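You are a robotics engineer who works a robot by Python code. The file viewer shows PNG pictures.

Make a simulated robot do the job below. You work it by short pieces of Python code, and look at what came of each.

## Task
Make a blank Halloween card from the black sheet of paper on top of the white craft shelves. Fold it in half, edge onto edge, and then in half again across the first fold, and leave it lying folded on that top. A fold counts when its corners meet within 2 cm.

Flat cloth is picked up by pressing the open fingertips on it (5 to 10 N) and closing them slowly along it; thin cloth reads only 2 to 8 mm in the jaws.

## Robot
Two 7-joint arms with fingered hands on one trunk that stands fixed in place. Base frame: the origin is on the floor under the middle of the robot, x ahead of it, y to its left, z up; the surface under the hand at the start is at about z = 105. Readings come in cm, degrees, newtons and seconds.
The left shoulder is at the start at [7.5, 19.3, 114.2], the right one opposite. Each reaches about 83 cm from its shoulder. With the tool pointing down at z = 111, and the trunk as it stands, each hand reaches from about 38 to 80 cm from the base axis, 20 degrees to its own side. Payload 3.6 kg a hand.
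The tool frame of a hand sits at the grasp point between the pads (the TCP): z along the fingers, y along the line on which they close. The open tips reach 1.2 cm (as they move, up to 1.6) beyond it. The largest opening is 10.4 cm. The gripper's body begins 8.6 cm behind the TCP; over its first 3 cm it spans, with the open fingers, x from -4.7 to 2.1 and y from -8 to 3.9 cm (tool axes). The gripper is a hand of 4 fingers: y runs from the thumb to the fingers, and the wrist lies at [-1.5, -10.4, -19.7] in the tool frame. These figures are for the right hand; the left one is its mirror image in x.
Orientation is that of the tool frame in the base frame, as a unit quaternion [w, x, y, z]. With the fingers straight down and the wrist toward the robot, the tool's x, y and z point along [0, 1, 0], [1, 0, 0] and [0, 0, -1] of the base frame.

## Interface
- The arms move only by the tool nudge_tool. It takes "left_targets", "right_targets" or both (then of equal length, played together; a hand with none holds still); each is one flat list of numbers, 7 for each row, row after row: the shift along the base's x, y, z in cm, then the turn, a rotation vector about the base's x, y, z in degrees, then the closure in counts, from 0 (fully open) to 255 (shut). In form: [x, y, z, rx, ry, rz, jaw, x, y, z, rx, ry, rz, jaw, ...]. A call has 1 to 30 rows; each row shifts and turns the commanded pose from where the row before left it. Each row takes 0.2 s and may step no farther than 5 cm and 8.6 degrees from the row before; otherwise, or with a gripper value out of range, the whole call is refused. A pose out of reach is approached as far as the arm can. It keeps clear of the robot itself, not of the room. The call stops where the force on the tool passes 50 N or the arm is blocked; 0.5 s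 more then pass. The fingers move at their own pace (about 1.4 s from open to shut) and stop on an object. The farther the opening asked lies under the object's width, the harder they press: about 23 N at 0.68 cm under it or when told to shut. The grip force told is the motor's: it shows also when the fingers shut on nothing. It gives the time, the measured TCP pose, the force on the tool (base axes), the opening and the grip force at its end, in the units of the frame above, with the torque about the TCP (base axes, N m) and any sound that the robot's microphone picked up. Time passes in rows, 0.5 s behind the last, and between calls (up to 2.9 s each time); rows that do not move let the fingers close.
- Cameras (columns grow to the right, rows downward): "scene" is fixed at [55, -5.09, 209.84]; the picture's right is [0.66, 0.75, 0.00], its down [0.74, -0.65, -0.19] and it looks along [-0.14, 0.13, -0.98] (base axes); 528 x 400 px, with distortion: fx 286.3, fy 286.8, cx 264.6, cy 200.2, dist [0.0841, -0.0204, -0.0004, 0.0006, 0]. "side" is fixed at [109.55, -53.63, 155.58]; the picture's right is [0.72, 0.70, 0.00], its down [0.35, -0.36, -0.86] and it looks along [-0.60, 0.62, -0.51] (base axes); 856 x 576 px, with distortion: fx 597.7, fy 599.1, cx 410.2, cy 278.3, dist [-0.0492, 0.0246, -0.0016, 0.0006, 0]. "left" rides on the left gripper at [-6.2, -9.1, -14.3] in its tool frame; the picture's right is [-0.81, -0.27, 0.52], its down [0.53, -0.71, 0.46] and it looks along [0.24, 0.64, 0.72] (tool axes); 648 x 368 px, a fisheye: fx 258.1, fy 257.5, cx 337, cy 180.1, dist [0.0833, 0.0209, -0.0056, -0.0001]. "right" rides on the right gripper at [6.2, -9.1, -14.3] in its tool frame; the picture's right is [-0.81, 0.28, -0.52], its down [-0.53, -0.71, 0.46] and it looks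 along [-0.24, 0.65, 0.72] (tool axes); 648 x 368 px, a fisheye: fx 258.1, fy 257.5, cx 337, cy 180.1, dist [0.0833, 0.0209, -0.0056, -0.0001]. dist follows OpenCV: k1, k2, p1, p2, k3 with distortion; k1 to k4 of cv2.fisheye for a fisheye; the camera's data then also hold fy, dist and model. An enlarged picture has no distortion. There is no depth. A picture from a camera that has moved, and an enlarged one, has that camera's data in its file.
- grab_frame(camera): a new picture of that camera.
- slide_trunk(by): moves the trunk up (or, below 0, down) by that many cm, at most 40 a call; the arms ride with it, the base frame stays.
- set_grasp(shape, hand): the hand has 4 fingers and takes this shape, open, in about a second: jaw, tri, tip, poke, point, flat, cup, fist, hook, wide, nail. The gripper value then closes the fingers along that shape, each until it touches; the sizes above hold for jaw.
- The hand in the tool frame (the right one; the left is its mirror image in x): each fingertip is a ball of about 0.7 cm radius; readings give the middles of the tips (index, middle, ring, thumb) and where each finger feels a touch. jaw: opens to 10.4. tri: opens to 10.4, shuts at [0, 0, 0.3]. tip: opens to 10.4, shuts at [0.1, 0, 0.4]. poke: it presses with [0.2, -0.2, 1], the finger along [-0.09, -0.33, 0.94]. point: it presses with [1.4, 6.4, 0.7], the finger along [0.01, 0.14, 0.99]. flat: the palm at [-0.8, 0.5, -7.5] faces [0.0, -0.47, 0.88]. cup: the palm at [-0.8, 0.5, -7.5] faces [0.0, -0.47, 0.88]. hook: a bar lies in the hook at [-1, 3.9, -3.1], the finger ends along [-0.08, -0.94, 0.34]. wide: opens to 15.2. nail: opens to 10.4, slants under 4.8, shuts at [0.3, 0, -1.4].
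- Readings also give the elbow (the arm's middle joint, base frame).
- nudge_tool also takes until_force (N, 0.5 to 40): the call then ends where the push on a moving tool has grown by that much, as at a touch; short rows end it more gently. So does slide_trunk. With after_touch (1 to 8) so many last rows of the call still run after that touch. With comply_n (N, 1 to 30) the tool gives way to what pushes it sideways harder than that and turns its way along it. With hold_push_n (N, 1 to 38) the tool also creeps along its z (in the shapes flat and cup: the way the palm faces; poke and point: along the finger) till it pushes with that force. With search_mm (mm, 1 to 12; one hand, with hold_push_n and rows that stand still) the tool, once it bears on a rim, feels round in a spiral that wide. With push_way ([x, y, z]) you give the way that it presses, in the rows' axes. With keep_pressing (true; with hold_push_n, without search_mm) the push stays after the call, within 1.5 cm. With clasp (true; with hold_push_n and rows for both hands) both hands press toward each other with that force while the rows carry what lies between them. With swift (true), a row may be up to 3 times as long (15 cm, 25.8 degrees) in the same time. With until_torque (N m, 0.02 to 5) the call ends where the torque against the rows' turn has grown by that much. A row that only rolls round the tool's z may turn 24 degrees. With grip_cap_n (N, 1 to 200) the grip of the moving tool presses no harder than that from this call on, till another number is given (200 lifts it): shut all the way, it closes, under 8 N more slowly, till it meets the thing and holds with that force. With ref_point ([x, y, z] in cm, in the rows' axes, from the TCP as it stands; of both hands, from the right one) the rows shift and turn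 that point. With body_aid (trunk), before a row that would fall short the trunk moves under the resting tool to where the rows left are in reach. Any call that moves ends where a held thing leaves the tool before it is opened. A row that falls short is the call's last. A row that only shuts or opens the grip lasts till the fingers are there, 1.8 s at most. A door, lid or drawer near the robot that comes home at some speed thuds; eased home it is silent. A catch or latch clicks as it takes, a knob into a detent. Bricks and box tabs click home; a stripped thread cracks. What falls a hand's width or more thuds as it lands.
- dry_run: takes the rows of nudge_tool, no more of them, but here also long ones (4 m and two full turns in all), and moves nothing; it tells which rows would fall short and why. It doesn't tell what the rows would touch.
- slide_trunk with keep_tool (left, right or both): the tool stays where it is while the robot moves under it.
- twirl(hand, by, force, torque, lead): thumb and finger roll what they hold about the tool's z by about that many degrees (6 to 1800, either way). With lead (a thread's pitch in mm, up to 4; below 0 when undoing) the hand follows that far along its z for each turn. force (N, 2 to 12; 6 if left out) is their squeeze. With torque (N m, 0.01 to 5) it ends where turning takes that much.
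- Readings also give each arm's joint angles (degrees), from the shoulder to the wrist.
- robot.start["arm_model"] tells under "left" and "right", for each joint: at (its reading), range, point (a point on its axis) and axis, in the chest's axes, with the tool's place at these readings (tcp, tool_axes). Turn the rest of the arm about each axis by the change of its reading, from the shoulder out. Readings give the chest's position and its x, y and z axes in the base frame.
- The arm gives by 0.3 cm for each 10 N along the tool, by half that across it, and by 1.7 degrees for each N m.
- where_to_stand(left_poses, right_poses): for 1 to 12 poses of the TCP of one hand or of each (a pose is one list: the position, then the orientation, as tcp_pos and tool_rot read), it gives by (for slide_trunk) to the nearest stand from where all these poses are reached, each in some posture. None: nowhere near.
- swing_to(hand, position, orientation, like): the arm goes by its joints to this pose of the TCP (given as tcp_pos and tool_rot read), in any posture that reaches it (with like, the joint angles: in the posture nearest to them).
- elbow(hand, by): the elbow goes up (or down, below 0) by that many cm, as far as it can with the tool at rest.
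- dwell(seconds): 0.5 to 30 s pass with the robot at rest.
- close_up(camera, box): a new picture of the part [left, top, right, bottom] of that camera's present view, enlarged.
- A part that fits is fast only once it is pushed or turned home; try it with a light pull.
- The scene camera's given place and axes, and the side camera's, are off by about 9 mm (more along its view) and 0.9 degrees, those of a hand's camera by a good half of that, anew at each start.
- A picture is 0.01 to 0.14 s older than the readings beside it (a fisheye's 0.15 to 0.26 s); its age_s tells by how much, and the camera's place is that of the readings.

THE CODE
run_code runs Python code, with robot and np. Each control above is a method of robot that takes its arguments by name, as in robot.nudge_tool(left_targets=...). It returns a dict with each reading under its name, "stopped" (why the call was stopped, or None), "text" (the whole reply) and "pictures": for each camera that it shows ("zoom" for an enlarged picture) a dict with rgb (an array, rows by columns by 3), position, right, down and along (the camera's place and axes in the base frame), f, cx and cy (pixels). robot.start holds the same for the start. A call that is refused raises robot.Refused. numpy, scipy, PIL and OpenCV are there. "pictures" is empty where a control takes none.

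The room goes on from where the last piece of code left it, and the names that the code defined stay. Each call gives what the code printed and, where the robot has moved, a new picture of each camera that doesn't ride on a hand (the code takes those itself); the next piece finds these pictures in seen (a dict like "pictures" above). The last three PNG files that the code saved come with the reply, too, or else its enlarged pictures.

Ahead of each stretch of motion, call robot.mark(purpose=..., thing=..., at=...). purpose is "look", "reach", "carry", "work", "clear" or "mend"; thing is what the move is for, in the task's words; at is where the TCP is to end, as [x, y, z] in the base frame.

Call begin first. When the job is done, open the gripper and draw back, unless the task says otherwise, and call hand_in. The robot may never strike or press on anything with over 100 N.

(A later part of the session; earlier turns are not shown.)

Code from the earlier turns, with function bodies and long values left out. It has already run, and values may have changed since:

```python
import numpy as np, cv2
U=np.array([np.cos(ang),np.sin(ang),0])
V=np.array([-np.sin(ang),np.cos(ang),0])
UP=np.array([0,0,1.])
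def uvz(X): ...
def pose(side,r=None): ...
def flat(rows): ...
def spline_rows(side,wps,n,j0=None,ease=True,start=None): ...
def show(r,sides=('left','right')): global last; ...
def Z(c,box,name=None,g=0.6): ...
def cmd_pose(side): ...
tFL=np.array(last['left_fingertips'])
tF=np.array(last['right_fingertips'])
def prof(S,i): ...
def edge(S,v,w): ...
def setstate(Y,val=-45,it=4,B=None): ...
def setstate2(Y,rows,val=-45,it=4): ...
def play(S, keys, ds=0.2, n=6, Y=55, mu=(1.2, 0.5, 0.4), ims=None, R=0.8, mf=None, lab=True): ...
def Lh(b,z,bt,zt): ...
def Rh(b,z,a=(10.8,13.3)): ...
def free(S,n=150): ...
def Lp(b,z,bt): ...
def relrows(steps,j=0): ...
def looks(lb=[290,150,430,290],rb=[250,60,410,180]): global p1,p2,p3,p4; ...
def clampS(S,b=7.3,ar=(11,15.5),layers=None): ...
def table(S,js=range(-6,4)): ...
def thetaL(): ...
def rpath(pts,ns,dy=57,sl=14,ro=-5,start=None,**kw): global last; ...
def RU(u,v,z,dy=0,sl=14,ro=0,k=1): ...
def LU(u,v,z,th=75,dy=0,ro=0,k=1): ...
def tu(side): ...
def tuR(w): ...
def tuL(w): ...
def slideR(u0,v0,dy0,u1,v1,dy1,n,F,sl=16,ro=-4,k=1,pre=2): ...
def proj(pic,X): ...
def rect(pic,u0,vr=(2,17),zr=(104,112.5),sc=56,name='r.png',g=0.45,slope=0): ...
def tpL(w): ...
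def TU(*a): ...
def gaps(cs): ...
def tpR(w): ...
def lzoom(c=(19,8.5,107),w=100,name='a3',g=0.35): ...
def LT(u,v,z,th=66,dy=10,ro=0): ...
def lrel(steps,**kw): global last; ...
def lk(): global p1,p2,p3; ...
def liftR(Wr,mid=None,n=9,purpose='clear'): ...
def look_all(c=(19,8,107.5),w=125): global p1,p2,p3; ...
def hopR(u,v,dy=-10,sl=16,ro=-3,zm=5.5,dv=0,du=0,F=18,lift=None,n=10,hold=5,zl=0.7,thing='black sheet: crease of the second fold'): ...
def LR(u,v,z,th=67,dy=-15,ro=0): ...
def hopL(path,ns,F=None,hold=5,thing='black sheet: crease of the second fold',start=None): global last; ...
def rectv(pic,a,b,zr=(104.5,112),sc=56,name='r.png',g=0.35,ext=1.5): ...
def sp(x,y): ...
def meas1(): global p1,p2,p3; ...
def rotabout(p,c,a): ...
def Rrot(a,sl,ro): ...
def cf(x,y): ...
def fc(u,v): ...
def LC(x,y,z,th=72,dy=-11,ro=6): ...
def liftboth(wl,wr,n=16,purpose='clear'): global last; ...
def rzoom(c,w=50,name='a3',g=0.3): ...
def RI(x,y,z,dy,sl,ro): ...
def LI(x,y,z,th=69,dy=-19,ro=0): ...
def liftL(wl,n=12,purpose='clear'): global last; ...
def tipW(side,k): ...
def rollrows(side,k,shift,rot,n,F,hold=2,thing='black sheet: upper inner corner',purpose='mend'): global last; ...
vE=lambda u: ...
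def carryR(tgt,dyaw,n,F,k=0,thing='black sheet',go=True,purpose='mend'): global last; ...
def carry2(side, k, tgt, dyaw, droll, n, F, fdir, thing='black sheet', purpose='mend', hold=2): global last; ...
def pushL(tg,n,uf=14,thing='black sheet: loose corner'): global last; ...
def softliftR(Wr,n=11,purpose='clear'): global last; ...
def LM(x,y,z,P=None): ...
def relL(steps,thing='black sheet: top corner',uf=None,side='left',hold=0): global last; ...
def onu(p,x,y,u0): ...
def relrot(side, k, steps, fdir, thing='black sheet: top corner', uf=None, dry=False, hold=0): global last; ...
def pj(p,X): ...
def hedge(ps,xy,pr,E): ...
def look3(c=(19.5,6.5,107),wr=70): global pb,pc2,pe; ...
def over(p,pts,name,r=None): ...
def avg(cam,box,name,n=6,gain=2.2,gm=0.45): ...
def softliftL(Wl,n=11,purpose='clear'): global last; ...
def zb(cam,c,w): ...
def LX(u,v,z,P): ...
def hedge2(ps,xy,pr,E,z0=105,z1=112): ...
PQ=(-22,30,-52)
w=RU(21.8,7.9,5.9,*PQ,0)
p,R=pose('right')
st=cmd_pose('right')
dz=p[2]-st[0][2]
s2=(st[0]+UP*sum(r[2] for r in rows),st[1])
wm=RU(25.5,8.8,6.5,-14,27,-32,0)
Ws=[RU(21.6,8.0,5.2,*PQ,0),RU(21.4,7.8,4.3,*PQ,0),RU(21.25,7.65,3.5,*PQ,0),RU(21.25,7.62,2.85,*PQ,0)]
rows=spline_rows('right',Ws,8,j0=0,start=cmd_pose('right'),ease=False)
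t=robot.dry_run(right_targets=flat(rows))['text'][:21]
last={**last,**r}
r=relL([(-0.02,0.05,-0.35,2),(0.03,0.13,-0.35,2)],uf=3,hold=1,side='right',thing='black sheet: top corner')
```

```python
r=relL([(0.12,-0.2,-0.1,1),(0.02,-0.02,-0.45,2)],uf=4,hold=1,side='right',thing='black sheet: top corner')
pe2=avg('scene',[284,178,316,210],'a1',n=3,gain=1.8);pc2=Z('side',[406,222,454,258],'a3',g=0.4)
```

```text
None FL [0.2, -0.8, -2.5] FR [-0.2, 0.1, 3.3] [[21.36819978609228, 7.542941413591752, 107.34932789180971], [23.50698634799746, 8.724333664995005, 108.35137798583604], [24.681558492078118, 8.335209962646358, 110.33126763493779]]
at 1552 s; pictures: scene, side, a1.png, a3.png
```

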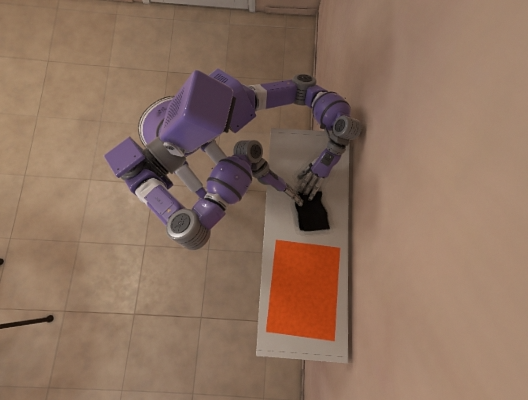

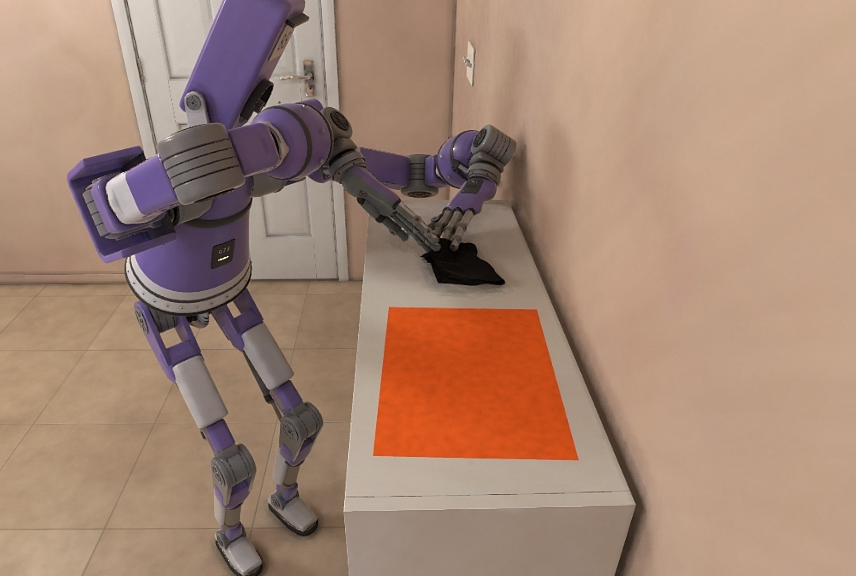

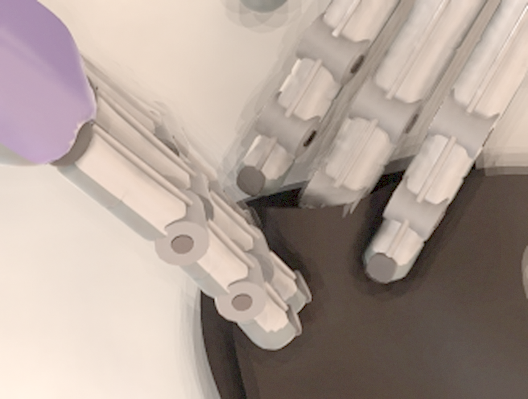

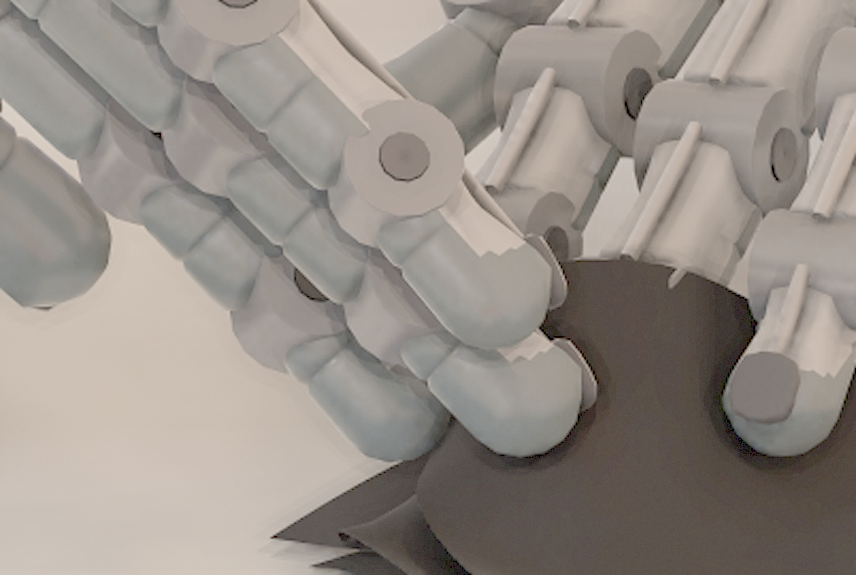

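```python
r=relL([(-0.05,-0.12,0.35,2),(-0.1,-0.3,0.7,2),(0.1,-0.5,1.4,2),(0.9,-0.8,1.6,2)],hold=1,side='right',thing='black sheet: top corner')
pb=rzoom((21,7.5,107.5),80,'a2');pe2=avg('scene',[284,178,316,210],'a1',n=3,gain=1.8);pc2=Z('side',[406,222,454,258],'a3',g=0.4)
```

```text
None FL [0.5, 0.5, -0.5] FR [-0.4, 0.8, 0.7] [[22.41687156003146, 5.7458002804462796, 111.07650716176126], [24.309862198646307, 7.03687619018985, 112.15845422026106], [25.546125625591777, 6.512971121909203, 114.12247464241224]]
at 1554 s; pictures: scene, side, a2.png, a1.png, a3.png
```

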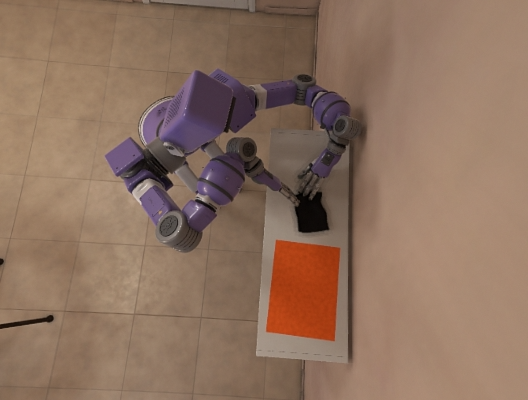

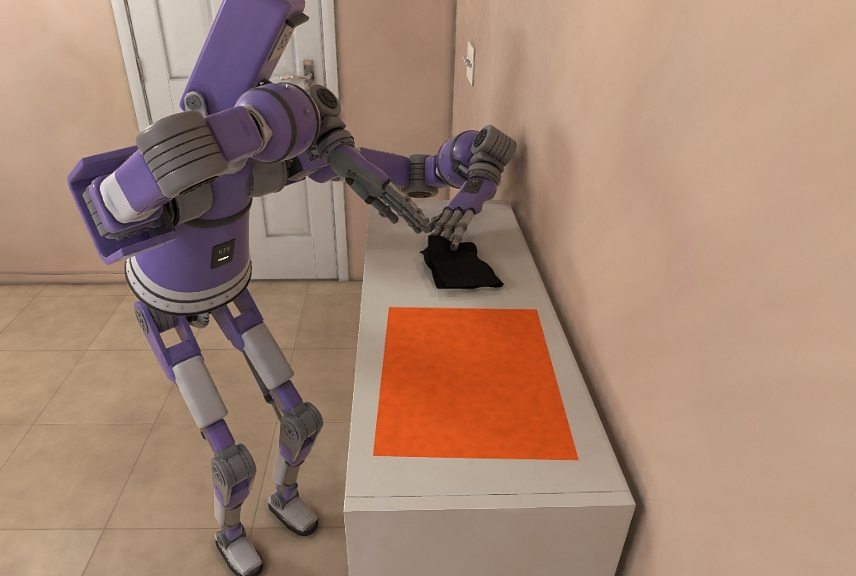

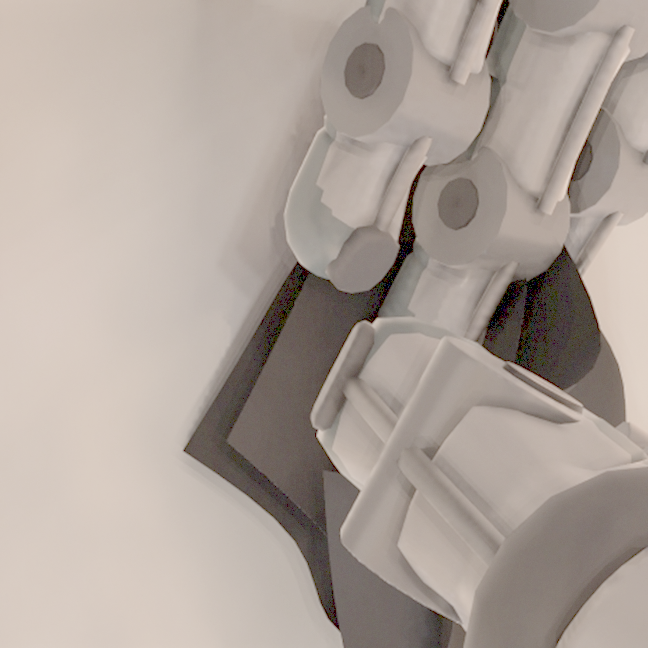

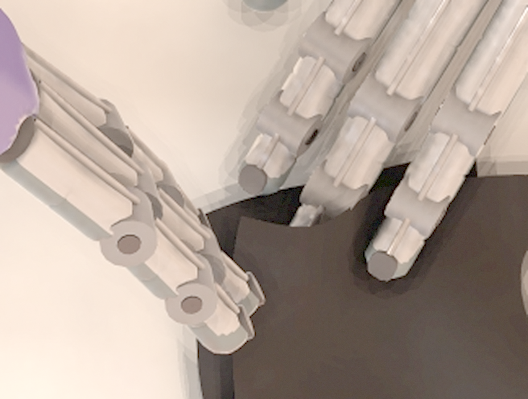

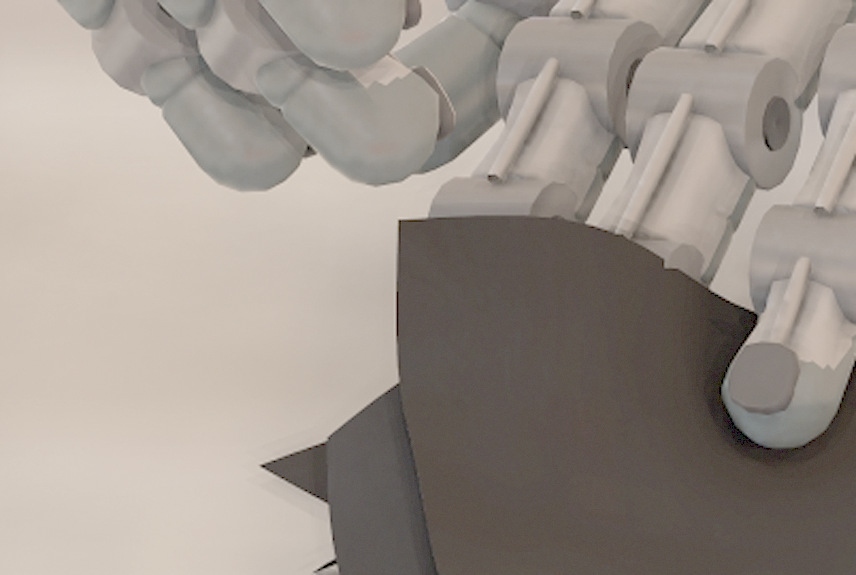

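```python
WL=[LU(21.6,9.5,1.5,72,-31,-22,1),LU(20.6,9.4,1.3,76,-29,-26,1),LU(19.2,9.3,1.4,78,-28,-26,1)]
print([tuL(w) for w in WL])
rl=spline_rows('left',WL,9,j0=0,start=cmd_pose('left'))
rr=spline_rows('right',[RU(29,0.5,9,0,16,-3)],9,j0=0,start=cmd_pose('right'))
t=robot.dry_run(left_targets=flat(rl),right_targets=flat(rr))['text'][:21];print(t)
if t.startswith('every'):
    robot.mark(purpose='clear',thing='black sheet',at=WL[-1][0].round(1).tolist())
    r=robot.nudge_tool(left_targets=flat(rl+[[0]*7]),right_targets=flat(rr+[[0]*7]));last={**last,**r};print(r['stopped'],r['left_contact_force'],tu('left'))
pb=rzoom((20.5,7.5,106.5),50,'a2');pe2=avg('scene',[284,178,316,210],'a1',n=3,gain=1.8);pc2=Z('side',[406,222,454,258],'a3',g=0.4)
```

```text
[[[19.4, 8.1, 106.2], [21.6, 9.5, 106.5], [21.8, 11.6, 107.5], [14.1, 7.6, 107.0]], [[18.5, 8.0, 106.0], [20.6, 9.4, 106.3], [20.7, 11.4, 107.5], [13.3, 7.1, 106.9]], [[17.1, 7.8, 106.1], [19.2, 9.3, 106.4], [19.3, 11.3, 107.7], [12.0, 6.7, 107.1]]]
every row is in reach
None [-0.9, 0.0, 0.1] [[17.4, 7.8, 106.1], [19.3, 9.3, 106.5], [19.5, 11.3, 107.8], [12.2, 6.7, 107.1]]
at 1556 s; pictures: scene, side, a2.png, a1.png, a3.png
```

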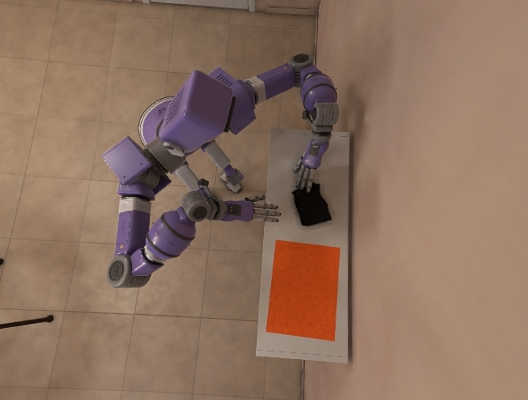

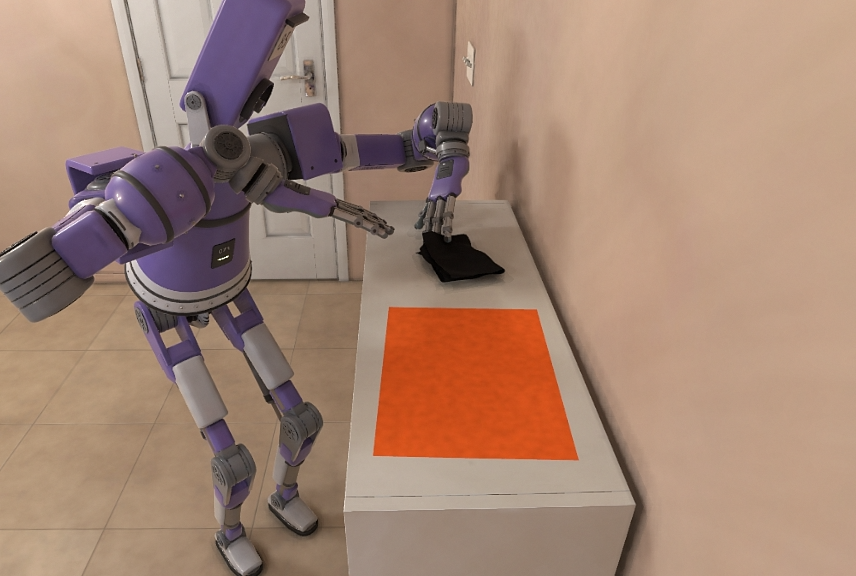

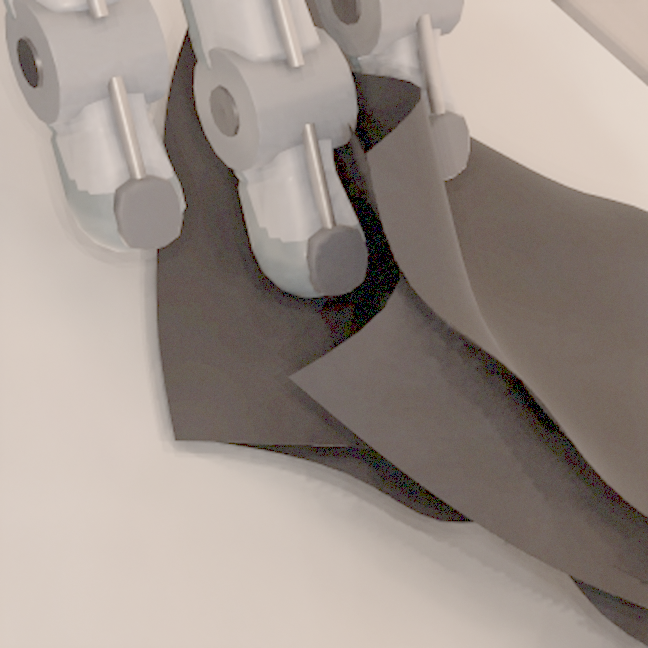

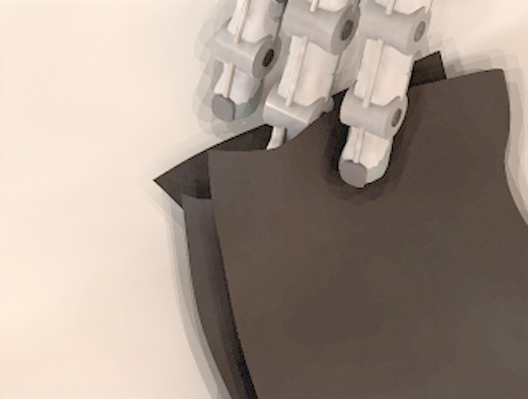

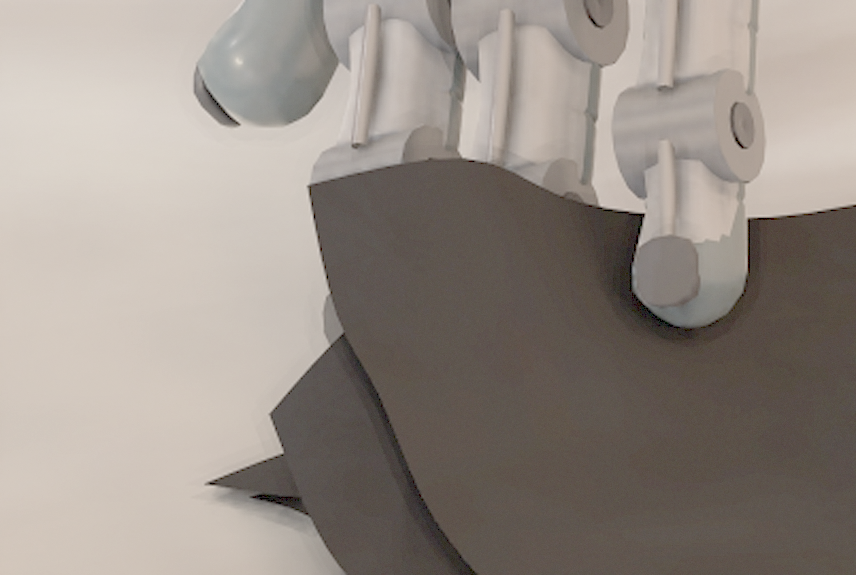

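```python
PQ3=(8,24,-14)
Ws=[RU(28.0,11.5,5.5,6,22,-11,0),RU(28.0,12.3,3.6,*PQ3,0),RU(28.0,12.3,1.05,*PQ3,0)]
rows=spline_rows('right',Ws,11,j0=0,start=cmd_pose('right'))
t=robot.dry_run(right_targets=flat(rows))['text'][:21];print(t)
if t.startswith('every'):
    robot.mark(purpose='mend',thing='black sheet',at=Ws[-1][0].round(1).tolist())
    r=robot.nudge_tool(right_targets=flat(rows));last={**last,**r};print(r['stopped'],r['right_contact_force'])
    r=robot.nudge_tool(right_targets=[0]*7*5,hold_push_n=4,push_way=[0,0,-1],keep_pressing=True);show(r,('right',))
    WL=[LU(18.2,9.0,1.45,78,-28,-26,1),LU(16.5,8.7,1.9,78,-27,-24,1),LU(14.8,10.5,4.6,79,-15,-14,1),LU(13.0,17.5,6.5,80,10)]
    rl=spline_rows('left',WL,15,j0=0,start=cmd_pose('left'))
    t=robot.dry_run(left_targets=flat(rl))['text'][:21];print(t)
    if t.startswith('every'):
        robot.mark(purpose='clear',thing='black sheet',at=WL[-1][0].round(1).tolist())
        r=robot.nudge_tool(left_targets=flat(rl+[[0]*7]));last={**last,**r};print(r['stopped'],tu('left'))
pa=lzoom((20,6.3,106),50,'a1');pb=rzoom((20,6.3,106),70,'a2');pe2=avg('scene',[284,178,316,210],'a3',n=3,gain=1.8)
```

```text
every row is in reach
None [-0.1, 0.5, -0.3]
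t 1560.3 stopped None
right tcp uvz [ 32.13   3.61 102.81] F [-0.4, 0.1, 1.9] T [0.26, -0.05, -0.01] gap 0.0 grip 0.0 q [121.7, 24.9, -79.3, 105.3, 70.4, -65.7, 18.6] elbow [ 45.54 -33.75 116.01]
   tips [[28.07, 12.41, 105.63], [30.15, 13.99, 105.69], [32.35, 13.57, 106.52], [26.04, 7.66, 106.91]]
  | left_mean force: [-0.13, -0.02, 0.24]
  | right_mean force: [0.02, -0.16, 1.19]
  | right_still pressing with: 4
  | right joints allow a turn about the tool's z of: [170.0, -130.0]
  | chest position: [5.7, 0.06, 115.71]
every row is in reach
None [[12.4, 15.2, 112.0], [13.0, 17.5, 111.7], [11.7, 19.5, 112.0], [8.7, 11.5, 113.5]]
at 1564 s; pictures: scene, side, a1.png, a2.png, a3.png
```

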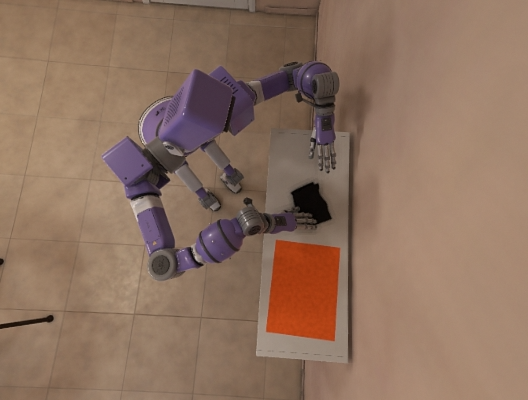

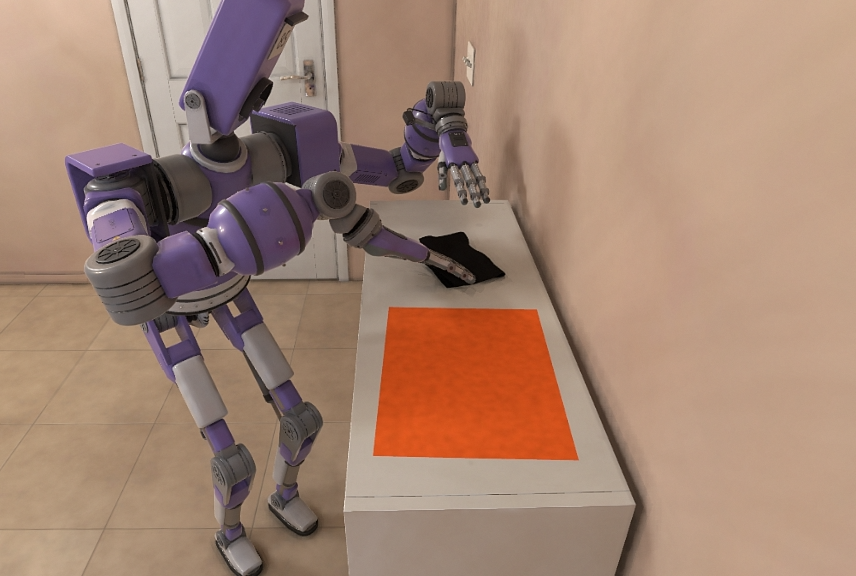

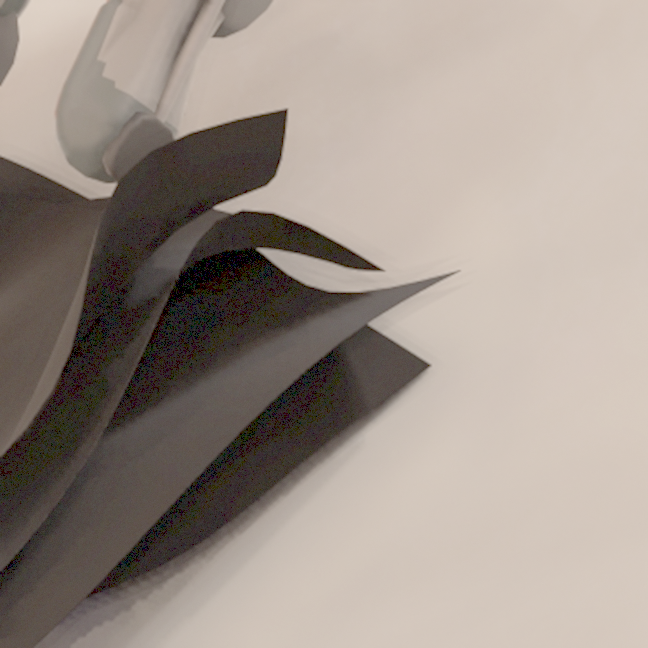

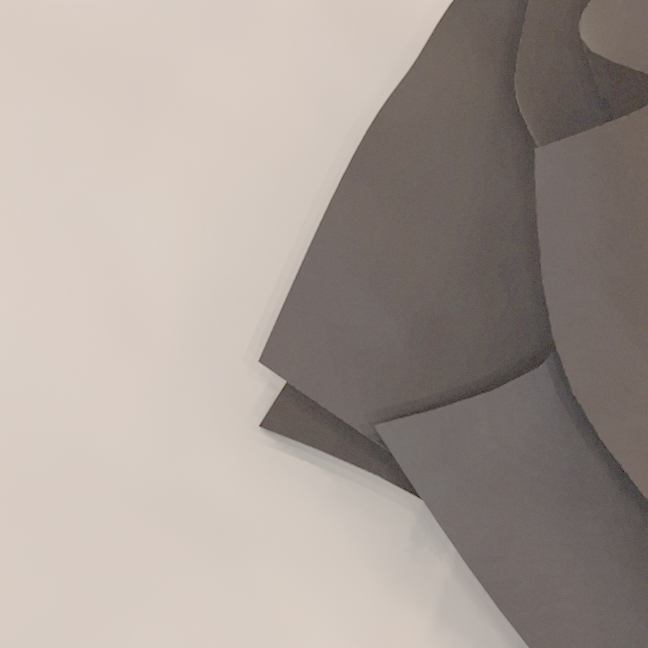

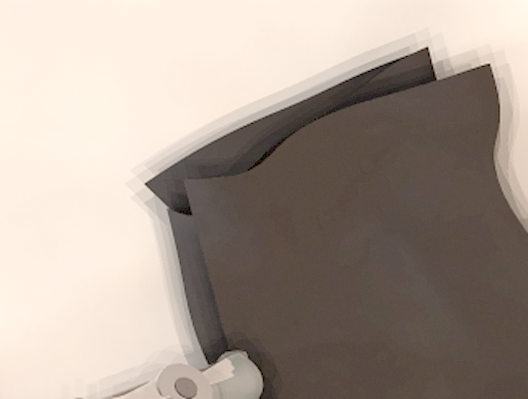

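```python
cs={'D':TU((pa,287,110),(pb,535,149),(pe2,183,179)),'A':TU((pa,385,270),(pb,375,425),(pe2,167,208)),'B':TU((pa,460,271),(pb,259,361),(pe2,145,183)),'C':TU((pa,431,365),(pb,260,426))}
print(cs,gaps(cs))
pL=avg('left',zb('left',(19,9.5,106.5),110),'a1',n=4,gain=2.0,gm=0.42)
pR=avg('right',zb('right',(21,8,107),120),'a2',n=4,gain=2.0,gm=0.42)
pc2=avg('side',[406,222,474,272],'a3',n=4,gain=2.0)
```

```text
{'D': (array([ 20.34,   5.77, 108.52]), array([0.2 , 0.11, 0.12])), 'A': (array([ 20.7 ,   5.54, 106.1 ]), array([0.22, 0.13, 0.11])), 'B': (array([ 19.95,   4.89, 105.99]), array([0.23, 0.13, 0.12])), 'C': (array([ 19.94,   5.48, 105.18]), array([0.18, 0.18]))} {'DA': 2.46, 'DB': 2.71, 'DC': 3.38, 'AB': 1.0, 'AC': 1.19, 'BC': 1.0}
at 1564 s; pictures: a1.png, a2.png, a3.png
```

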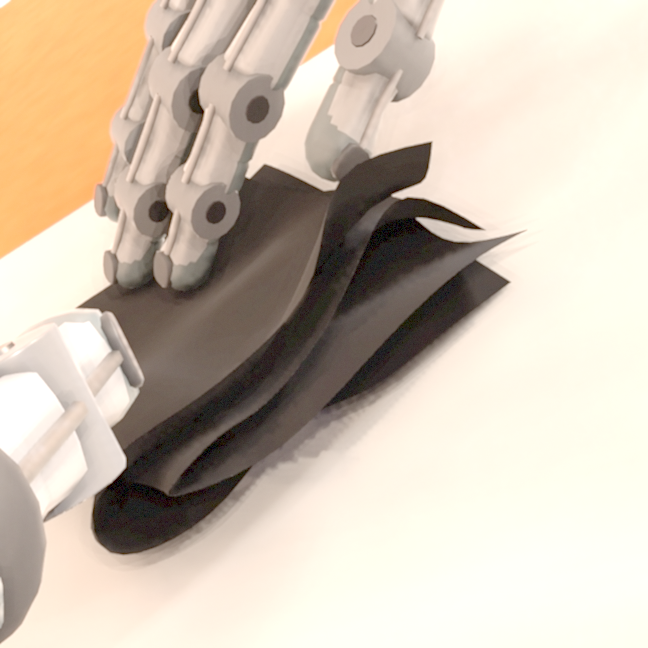

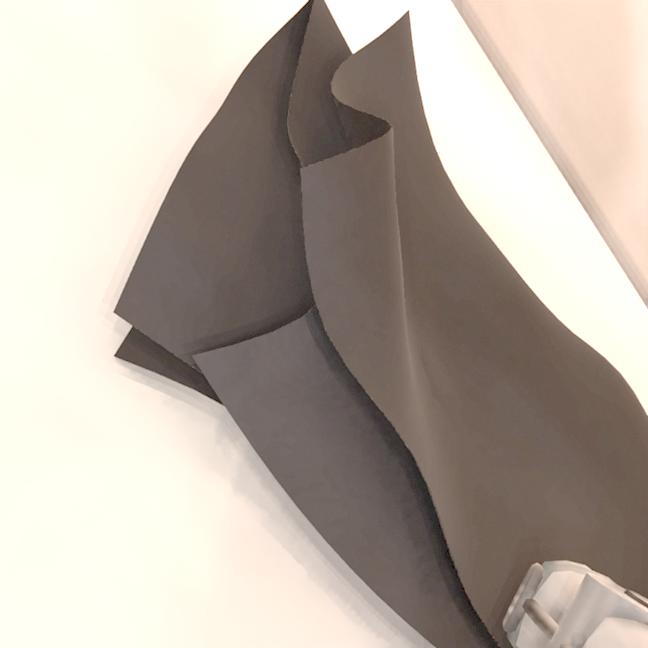

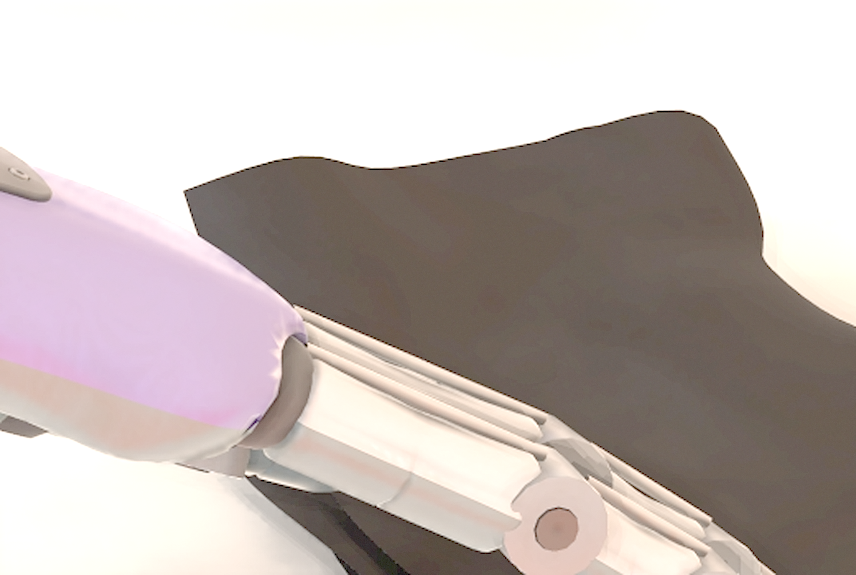

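```python
eF=np.array([(301,167),(303,215),(308,275),(322,325),(365,390),(413,455),(440,520),(460,585),(500,645)],float)
for xy in [(183,179),(188,200),(194,225),(200,252),(207,280),(213,305),(219,330),(223,348)]: print('Dfront',xy,hedge2(pe2,xy,pR,eF))
eS=np.array([(184,190),(240,170),(290,157),(320,157),(345,165),(380,169),(450,159),(545,141)],float)
for xy in [(183,179),(215,178),(248,172),(270,153),(295,132),(330,113),(380,98),(435,81)]: print('Dleft',xy,hedge2(pe2,xy,pc2,eS))
eAf=np.array([(192,355),(230,420),(290,505),(360,580),(430,645)],float)
for xy in [(167,208),(172,240),(178,275),(188,315),(200,350)]: print('Afront',xy,hedge2(pe2,xy,pR,eAf))
eAl=np.array([(192,355),(240,346),(285,328),(312,309)],float)
print('Aleft',hedge2(pe2,(190,215),pR,eAl))
```

```text
Dfront (183, 179) (array([ 20.38,   5.88, 108.56]), np.float64(0.7))
Dfront (188, 200) (array([ 20.86,   6.08, 107.96]), np.float64(0.8))
Dfront (194, 225) (array([ 21.49,   6.31, 107.48]), np.float64(0.6))
Dfront (200, 252) (array([ 22.26,   6.5 , 107.34]), np.float64(0.4))
Dfront (207, 280) (array([ 23.06,   6.71, 107.26]), np.float64(0.6))
Dfront (213, 305) (array([ 23.73,   6.92, 106.96]), np.float64(0.6))
Dfront (219, 330) (array([ 24.4 ,   7.14, 106.6 ]), np.float64(0.2))
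Dfront (223, 348) (array([ 24.89,   7.28, 106.4 ]), np.float64(0.3))
Dleft (183, 179) (array([ 20.35,   5.89, 108.42]), np.float64(0.3))
Dleft (215, 178) (array([ 20.37,   6.77, 108.76]), np.float64(0.2))
Dleft (248, 172) (array([ 20.19,   7.7 , 108.84]), np.float64(0.0))
Dleft (270, 153) (array([ 19.51,   8.39, 108.36]), np.float64(0.0))
Dleft (295, 132) (array([ 18.77,   9.16, 107.9 ]), np.float64(0.1))
Dleft (330, 113) (array([ 18.14,  10.19, 107.72]), np.float64(0.4))
Dleft (380, 98) (array([ 17.65,  11.63, 107.72]), np.float64(0.1))
Dleft (435, 81) (array([ 17.07,  13.25, 107.58]), np.float64(85.5))
Afront (167, 208) (array([ 20.74,   5.64, 106.16]), np.float64(0.7))
Afront (172, 240) (array([ 21.65,   5.81, 105.94]), np.float64(0.1))
Afront (178, 275) (array([ 22.65,   6.01, 105.78]), np.float64(0.6))
Afront (188, 315) (array([ 23.83,   6.32, 105.76]), np.float64(0.0))
Afront (200, 350) (array([ 24.86,   6.67, 105.78]), np.float64(0.2))
Aleft (array([ 21.11,   6.23, 107.02]), np.float64(0.0))
at 1564 s; pictures: none, as the robot has not moved
```

```python
CO=np.array([19.95,5.83]);CY=17
def LCd(x,y,z,P):
    q=cf(x,y);return LU(q[0]-0.15,q[1]+0.2,z-105,*P,1)
def crd(w,side='left'):
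    t=uvz((tFL if side=='left' else tF)@w[1].T+w[0]);return [fc(*a[:2]).tolist()+[round(a[2],2)] for a in t.tolist()]
for P in [(76,-20,5),(76,-16,5),(76,-25,5),(80,-20,7)]:
    w=LCd(0.0,1.3,105.75,P);print(P,crd(w),uvz(w[0]+w[1]@np.array([1.5,-10.4,-19.7])).round(1))
    rl=spline_rows('left',[w],14,j0=0,start=cmd_pose('left'));print(robot.dry_run(left_targets=flat(rl))['text'][:200].split('\n')[0])
```

```text
(76, -20, 5) [[-2.35, 0.43, 106.23], [-0.08, 1.54, 105.75], [0.39, 3.82, 105.78], [-7.54, 0.87, 107.54]] [ -3.6  17.1 117.1]
every row is in reach
(76, -16, 5) [[-2.27, 0.27, 106.24], [-0.08, 1.54, 105.75], [0.23, 3.85, 105.79], [-7.47, 0.35, 107.58]] [ -4.2  15.5 117.3]
every row is in reach
(76, -25, 5) [[-2.44, 0.63, 106.21], [-0.08, 1.54, 105.75], [0.58, 3.77, 105.78], [-7.59, 1.52, 107.48]] [ -2.8  19.1 117. ]
every row is in reach
(80, -20, 7) [[-2.32, 0.44, 106.37], [-0.08, 1.54, 105.75], [0.4, 3.82, 105.77], [-7.42, 0.9, 108.02]] [ -2.8  17.4 118.5]
every row is in reach
at 1564 s; pictures: scene, side
```

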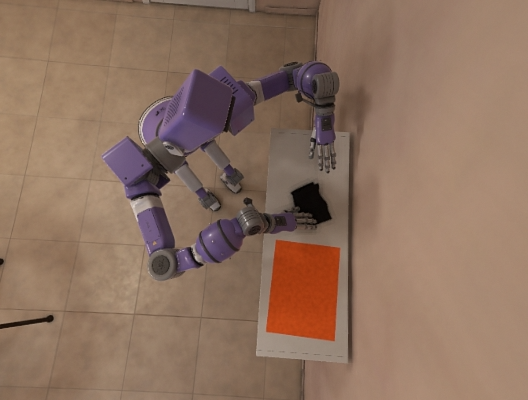

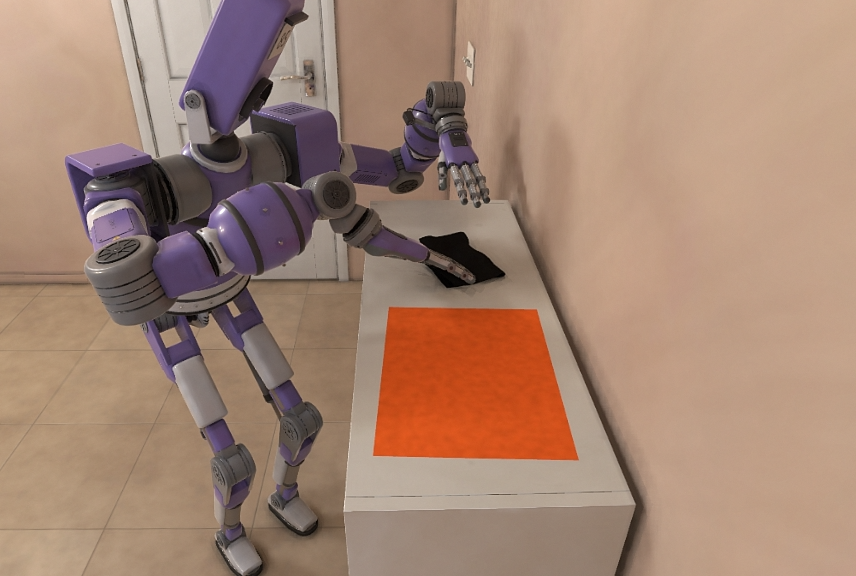

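```python
PP=(76,-14,5)
Ws=[LCd(-3.6,4.0,109.6,(78,-8,3)),LCd(-1.8,1.6,107.4,PP),LCd(-1.05,1.4,106.6,PP),LCd(-0.6,1.3,106.15,PP),LCd(-0.15,1.25,105.95,PP)]
ok=hopL(Ws,[7,4,2,1,1],F=6,hold=5,thing='black sheet: lower layers')
pb=rzoom((20.5,7,106.8),100,'a2');pe2=avg('scene',[284,178,316,210],'a1',n=3,gain=1.8)
```

```text
None [-0.4, 0.0, 1.3] [[17.9, 5.3, 106.5], [19.4, 7.2, 106.1], [19.0, 9.5, 106.1], [12.9, 3.6, 107.8]]
t 1569.0 stopped None
left tcp uvz [  9.54   8.22 100.82] F [0.3, 0.2, 3.7] T [-0.25, -0.27, 0.05] gap 0.0 grip 0.1 q [32.3, 56.9, 25.4, 126.3, 103.1, -84.1, -21.7] elbow [-25.01   4.61  98.84]
   tips [[17.78, 5.39, 105.93], [19.27, 7.29, 105.68], [19.03, 9.6, 105.77], [12.73, 3.71, 107.17]]
  | left_mean force: [-0.57, 0.36, 1.93]
  | left_still pressing with: 6
  | right_mean force: [0.42, -0.4, 4.39]
  | right_still pressing with: 4
  | left joints allow a turn about the tool's z of: [170.0, -40.0]
  | chest position: [5.61, 0.04, 115.72]
cop [ 19.59   8.61 105.05]
at 1569 s; pictures: scene, side, a2.png, a1.png
```

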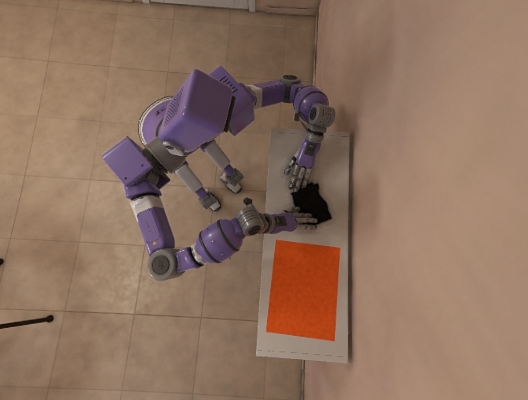

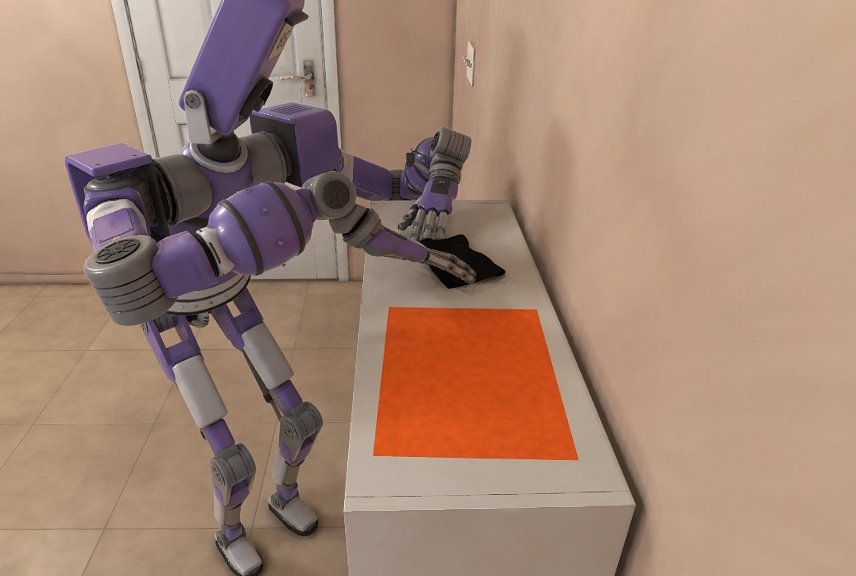

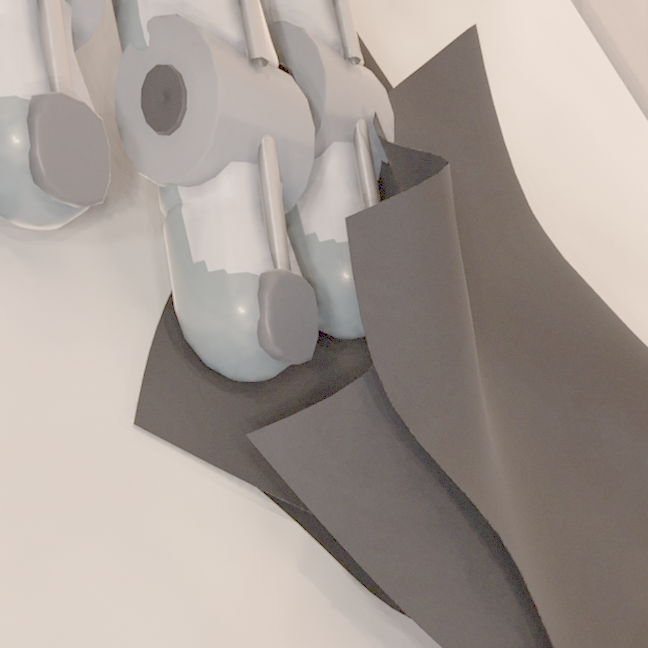

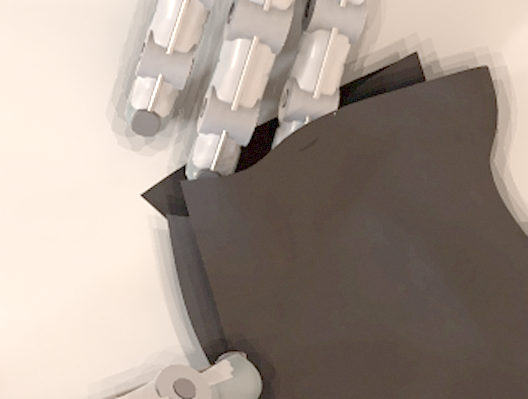

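```python
def RCd(x,y,z,P):
    q=cf(x,y);return RU(q[0],q[1]+0.15,z-105,*P,0)
PE=(8,26,-44)
w=RCd(2.0,-1.7,108.0,PE);print(crd(w,'right'),crd(RCd(1.8,0.2,106.2,PE),'right'))
p,R=pose('right');st=cmd_pose('right');dz=p[2]-st[0][2]
rows=[[0,0,max(dz,0)/2+0.08,0,0,0,0]]*2+[[0,0,0.2,0,0,0,0]]*2+[[0,0,0.3,0,0,0,0],[0,0,0.45,0,0,0,0],[0,0,0.6,0,0,0,0]]
s2=(st[0]+UP*sum(r[2] for r in rows),st[1])
wm=RCd(5,0,110.6,(8,25,-30))
rows+=spline_rows('right',[(s2[0]+UP*2.0,st[1],0),wm,w],11,j0=0,start=s2)
t=robot.dry_run(right_targets=flat(rows))['text'][:21];print(t)
if t.startswith('every'):
    robot.mark(purpose='mend',thing='black sheet: top corner',at=w[0].round(1).tolist())
    r=robot.nudge_tool(right_targets=flat(rows+[[0]*7]));last={**last,**r};print(r['stopped'],r['right_contact_force'],tu('right'))
pb=rzoom((20.8,6.5,107),80,'a2');pe2=avg('scene',[280,180,312,212],'a1',n=3,gain=1.8);pc2=Z('side',[398,222,446,258],'a3',g=0.4)
```

```text
[[2.04, -1.56, 108.0], [4.05, -0.16, 108.92], [5.49, -0.53, 110.77], [-0.76, -6.07, 108.41]] [[1.84, 0.34, 106.2], [3.85, 1.74, 107.12], [5.29, 1.37, 108.97], [-0.96, -4.17, 106.61]]
every row is in reach
None [1.1, 0.1, -0.2] [[22.6, 5.0, 107.9], [24.1, 7.0, 108.8], [25.5, 7.0, 110.6], [21.2, -0.1, 108.3]]
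at 1576 s; pictures: scene, side, a2.png, a1.png, a3.png
```

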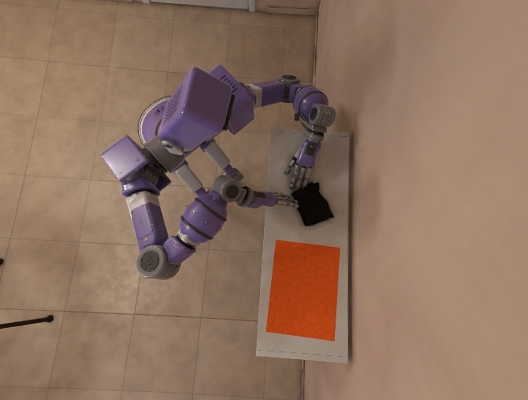

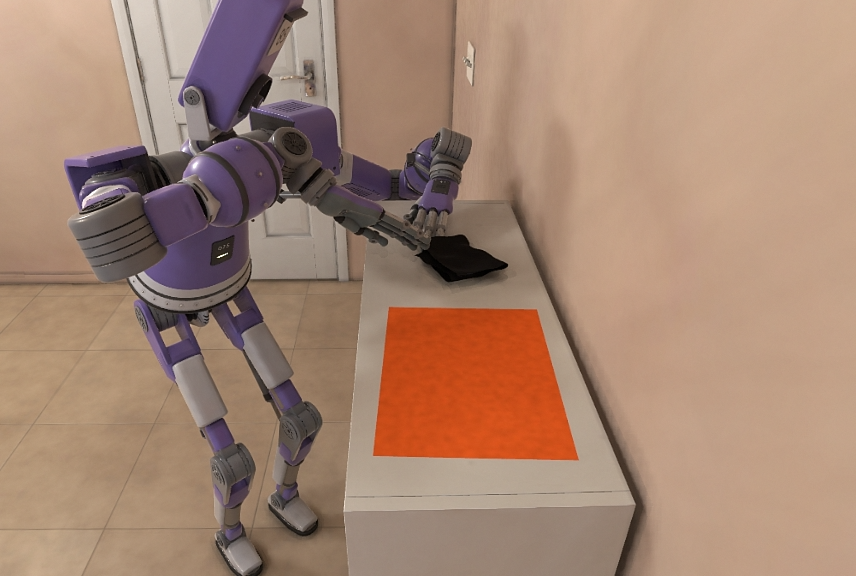

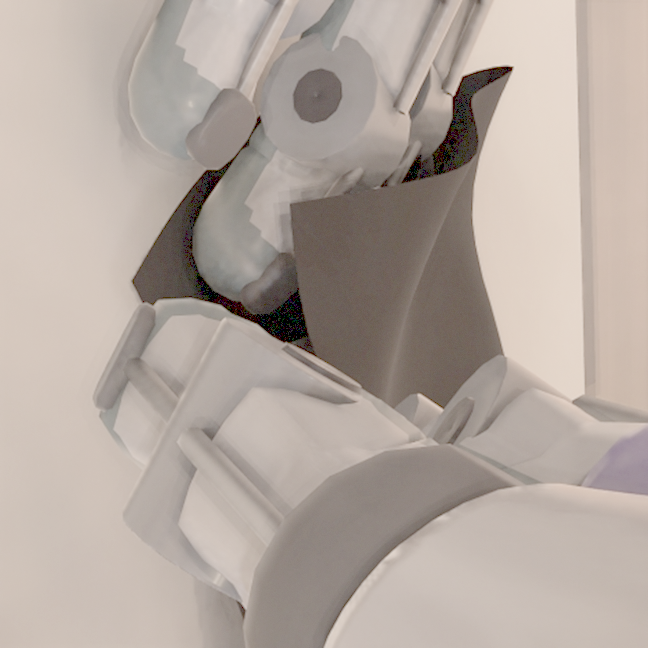

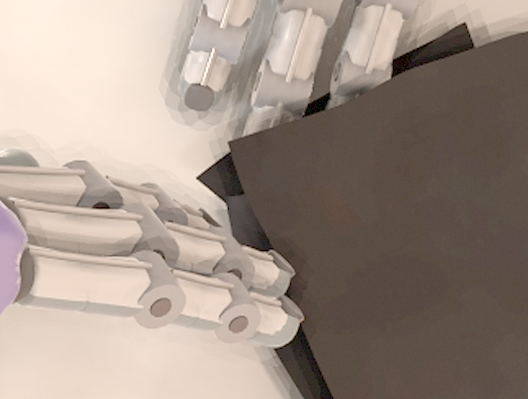

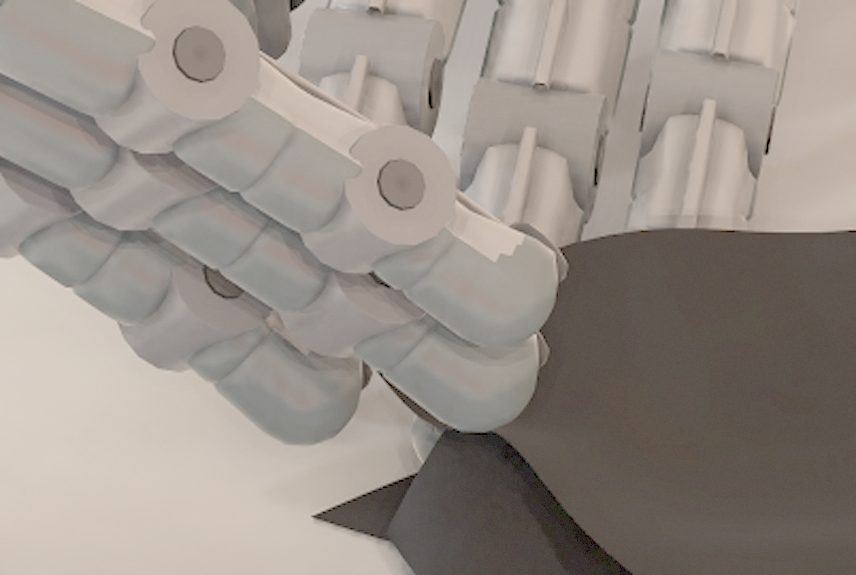

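```python
print('D',TU((pb,290,204),(pe2,228,142)))
print('B',TU((pb,132,282),(pe2,196,177),(pc2,312,517)))
print('A',TU((pe2,226,195),(pc2,386,540)))
eF=np.array([(290,204),(295,260),(303,315),(315,355)],float)
for xy in [(236,165),(245,190),(258,220)]: print('Dfront',xy,hedge2(pe2,xy,pb,eF))
eS=np.array([(380,372),(410,405),(445,430),(500,437),(530,470),(570,520),(630,575)],float)
for xy in [(228,142),(245,190),(258,220),(275,255),(300,320),(330,395)]: print('DfrontS',xy,hedge2(pe2,xy,pc2,eS))
eL=np.array([(290,204),(350,194),(420,180),(460,168),(478,150),(474,110),(490,85),(513,67)],float)
for xy in [(260,132),(295,120),(330,107),(370,90)]: print('Dleft',xy,hedge2(pe2,xy,pb,eL))
```

```text
D (array([ 19.4 ,   5.89, 106.96]), array([0.27, 0.27]))
B (array([ 20.08,   5.14, 105.04]), array([0.36, 0.26, 0.14]))
A (array([ 20.85,   5.97, 104.97]), array([0.05, 0.05]))
Dfront (236, 165) (array([ 20.36,   6.12, 106.98]), np.float64(0.8))
Dfront (245, 190) (array([ 21.09,   6.39, 106.94]), np.float64(21.2))
Dfront (258, 220) (array([ 21.88,   6.81, 106.54]), np.float64(89.4))
DfrontS (228, 142) (array([ 19.6 ,   5.92, 106.6 ]), np.float64(1.0))
DfrontS (245, 190) (array([ 21.04,   6.41, 106.7 ]), np.float64(0.3))
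DfrontS (258, 220) (array([ 21.97,   6.77, 106.98]), np.float64(0.3))
DfrontS (275, 255) (array([ 23.04,   7.23, 107.28]), np.float64(0.3))
DfrontS (300, 320) (array([ 24.88,   7.99, 107.04]), np.float64(0.7))
DfrontS (330, 395) (array([ 27.14,   8.77, 107.8 ]), np.float64(52.0))
Dleft (260, 132) (array([ 19.29,   6.84, 106.62]), np.float64(19.0))
Dleft (295, 120) (array([ 18.99,   7.82, 107.  ]), np.float64(0.2))
Dleft (330, 107) (array([ 18.84,   8.69, 108.14]), np.float64(0.2))
Dleft (370, 90) (array([ 18.3 ,   9.84, 108.12]), np.float64(0.1))
at 1576 s; pictures: none, as the robot has not moved
```

```python
p,R=pose('left');st=cmd_pose('left');dz=max(p[2]-st[0][2],0);print(dz)
ex=-(U*np.cos(np.radians(0))+V*np.sin(np.radians(0)))
rl=[[0,0,dz/2+0.08,0,0,0,0]]*2+[list(ex*0.12+UP*0.15)+[0]*4]*2+[list(ex*0.3+UP*0.15)+[0]*4]*2+[list(ex*0.5+UP*0.25)+[0]*4]*2
s2=(st[0]+np.sum([r_[:3] for r_ in rl],axis=0),st[1])
wl=LU(12.5,17.0,6.5,80,10)
rl+=spline_rows('left',[(s2[0]+ex*1.8+UP*2.0,st[1],0),wl],11,j0=0,start=s2)
wr=RU(29,0.0,9,0,16,-3);pr,Rr=cmd_pose('right')
rr=spline_rows('right',[(pr+UP*2.0-V*1.0,Rr,0),wr],12,j0=0,start=(pr,Rr));rr+=[[0]*7]*(len(rl)-len(rr))
t=robot.dry_run(left_targets=flat(rl),right_targets=flat(rr))['text'][:21];print(t)
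if t.startswith('every'):
    robot.mark(purpose='clear',thing='black sheet',at=wl[0].round(1).tolist())
    r=robot.nudge_tool(left_targets=flat(rl+[[0]*7]),right_targets=flat(rr+[[0]*7]));last={**last,**r};print(r['stopped'],tu('left'),tu('right'))
pa=lzoom((19.5,6.2,106),56,'a1');pb=rzoom((19.5,6.2,106),48,'a2');pe2=avg('scene',[280,176,312,208],'a3',n=3,gain=1.8)
```

```text
0.4374632509426988
every row is in reach
None [[11.9, 14.6, 111.9], [12.4, 16.9, 111.6], [11.2, 18.8, 111.8], [8.1, 10.9, 113.4]] [[26.7, -1.1, 114.1], [29.0, 0.0, 113.9], [31.2, -0.8, 114.4], [23.9, -5.4, 115.4]]
at 1580 s; pictures: scene, side, a1.png, a2.png, a3.png
```

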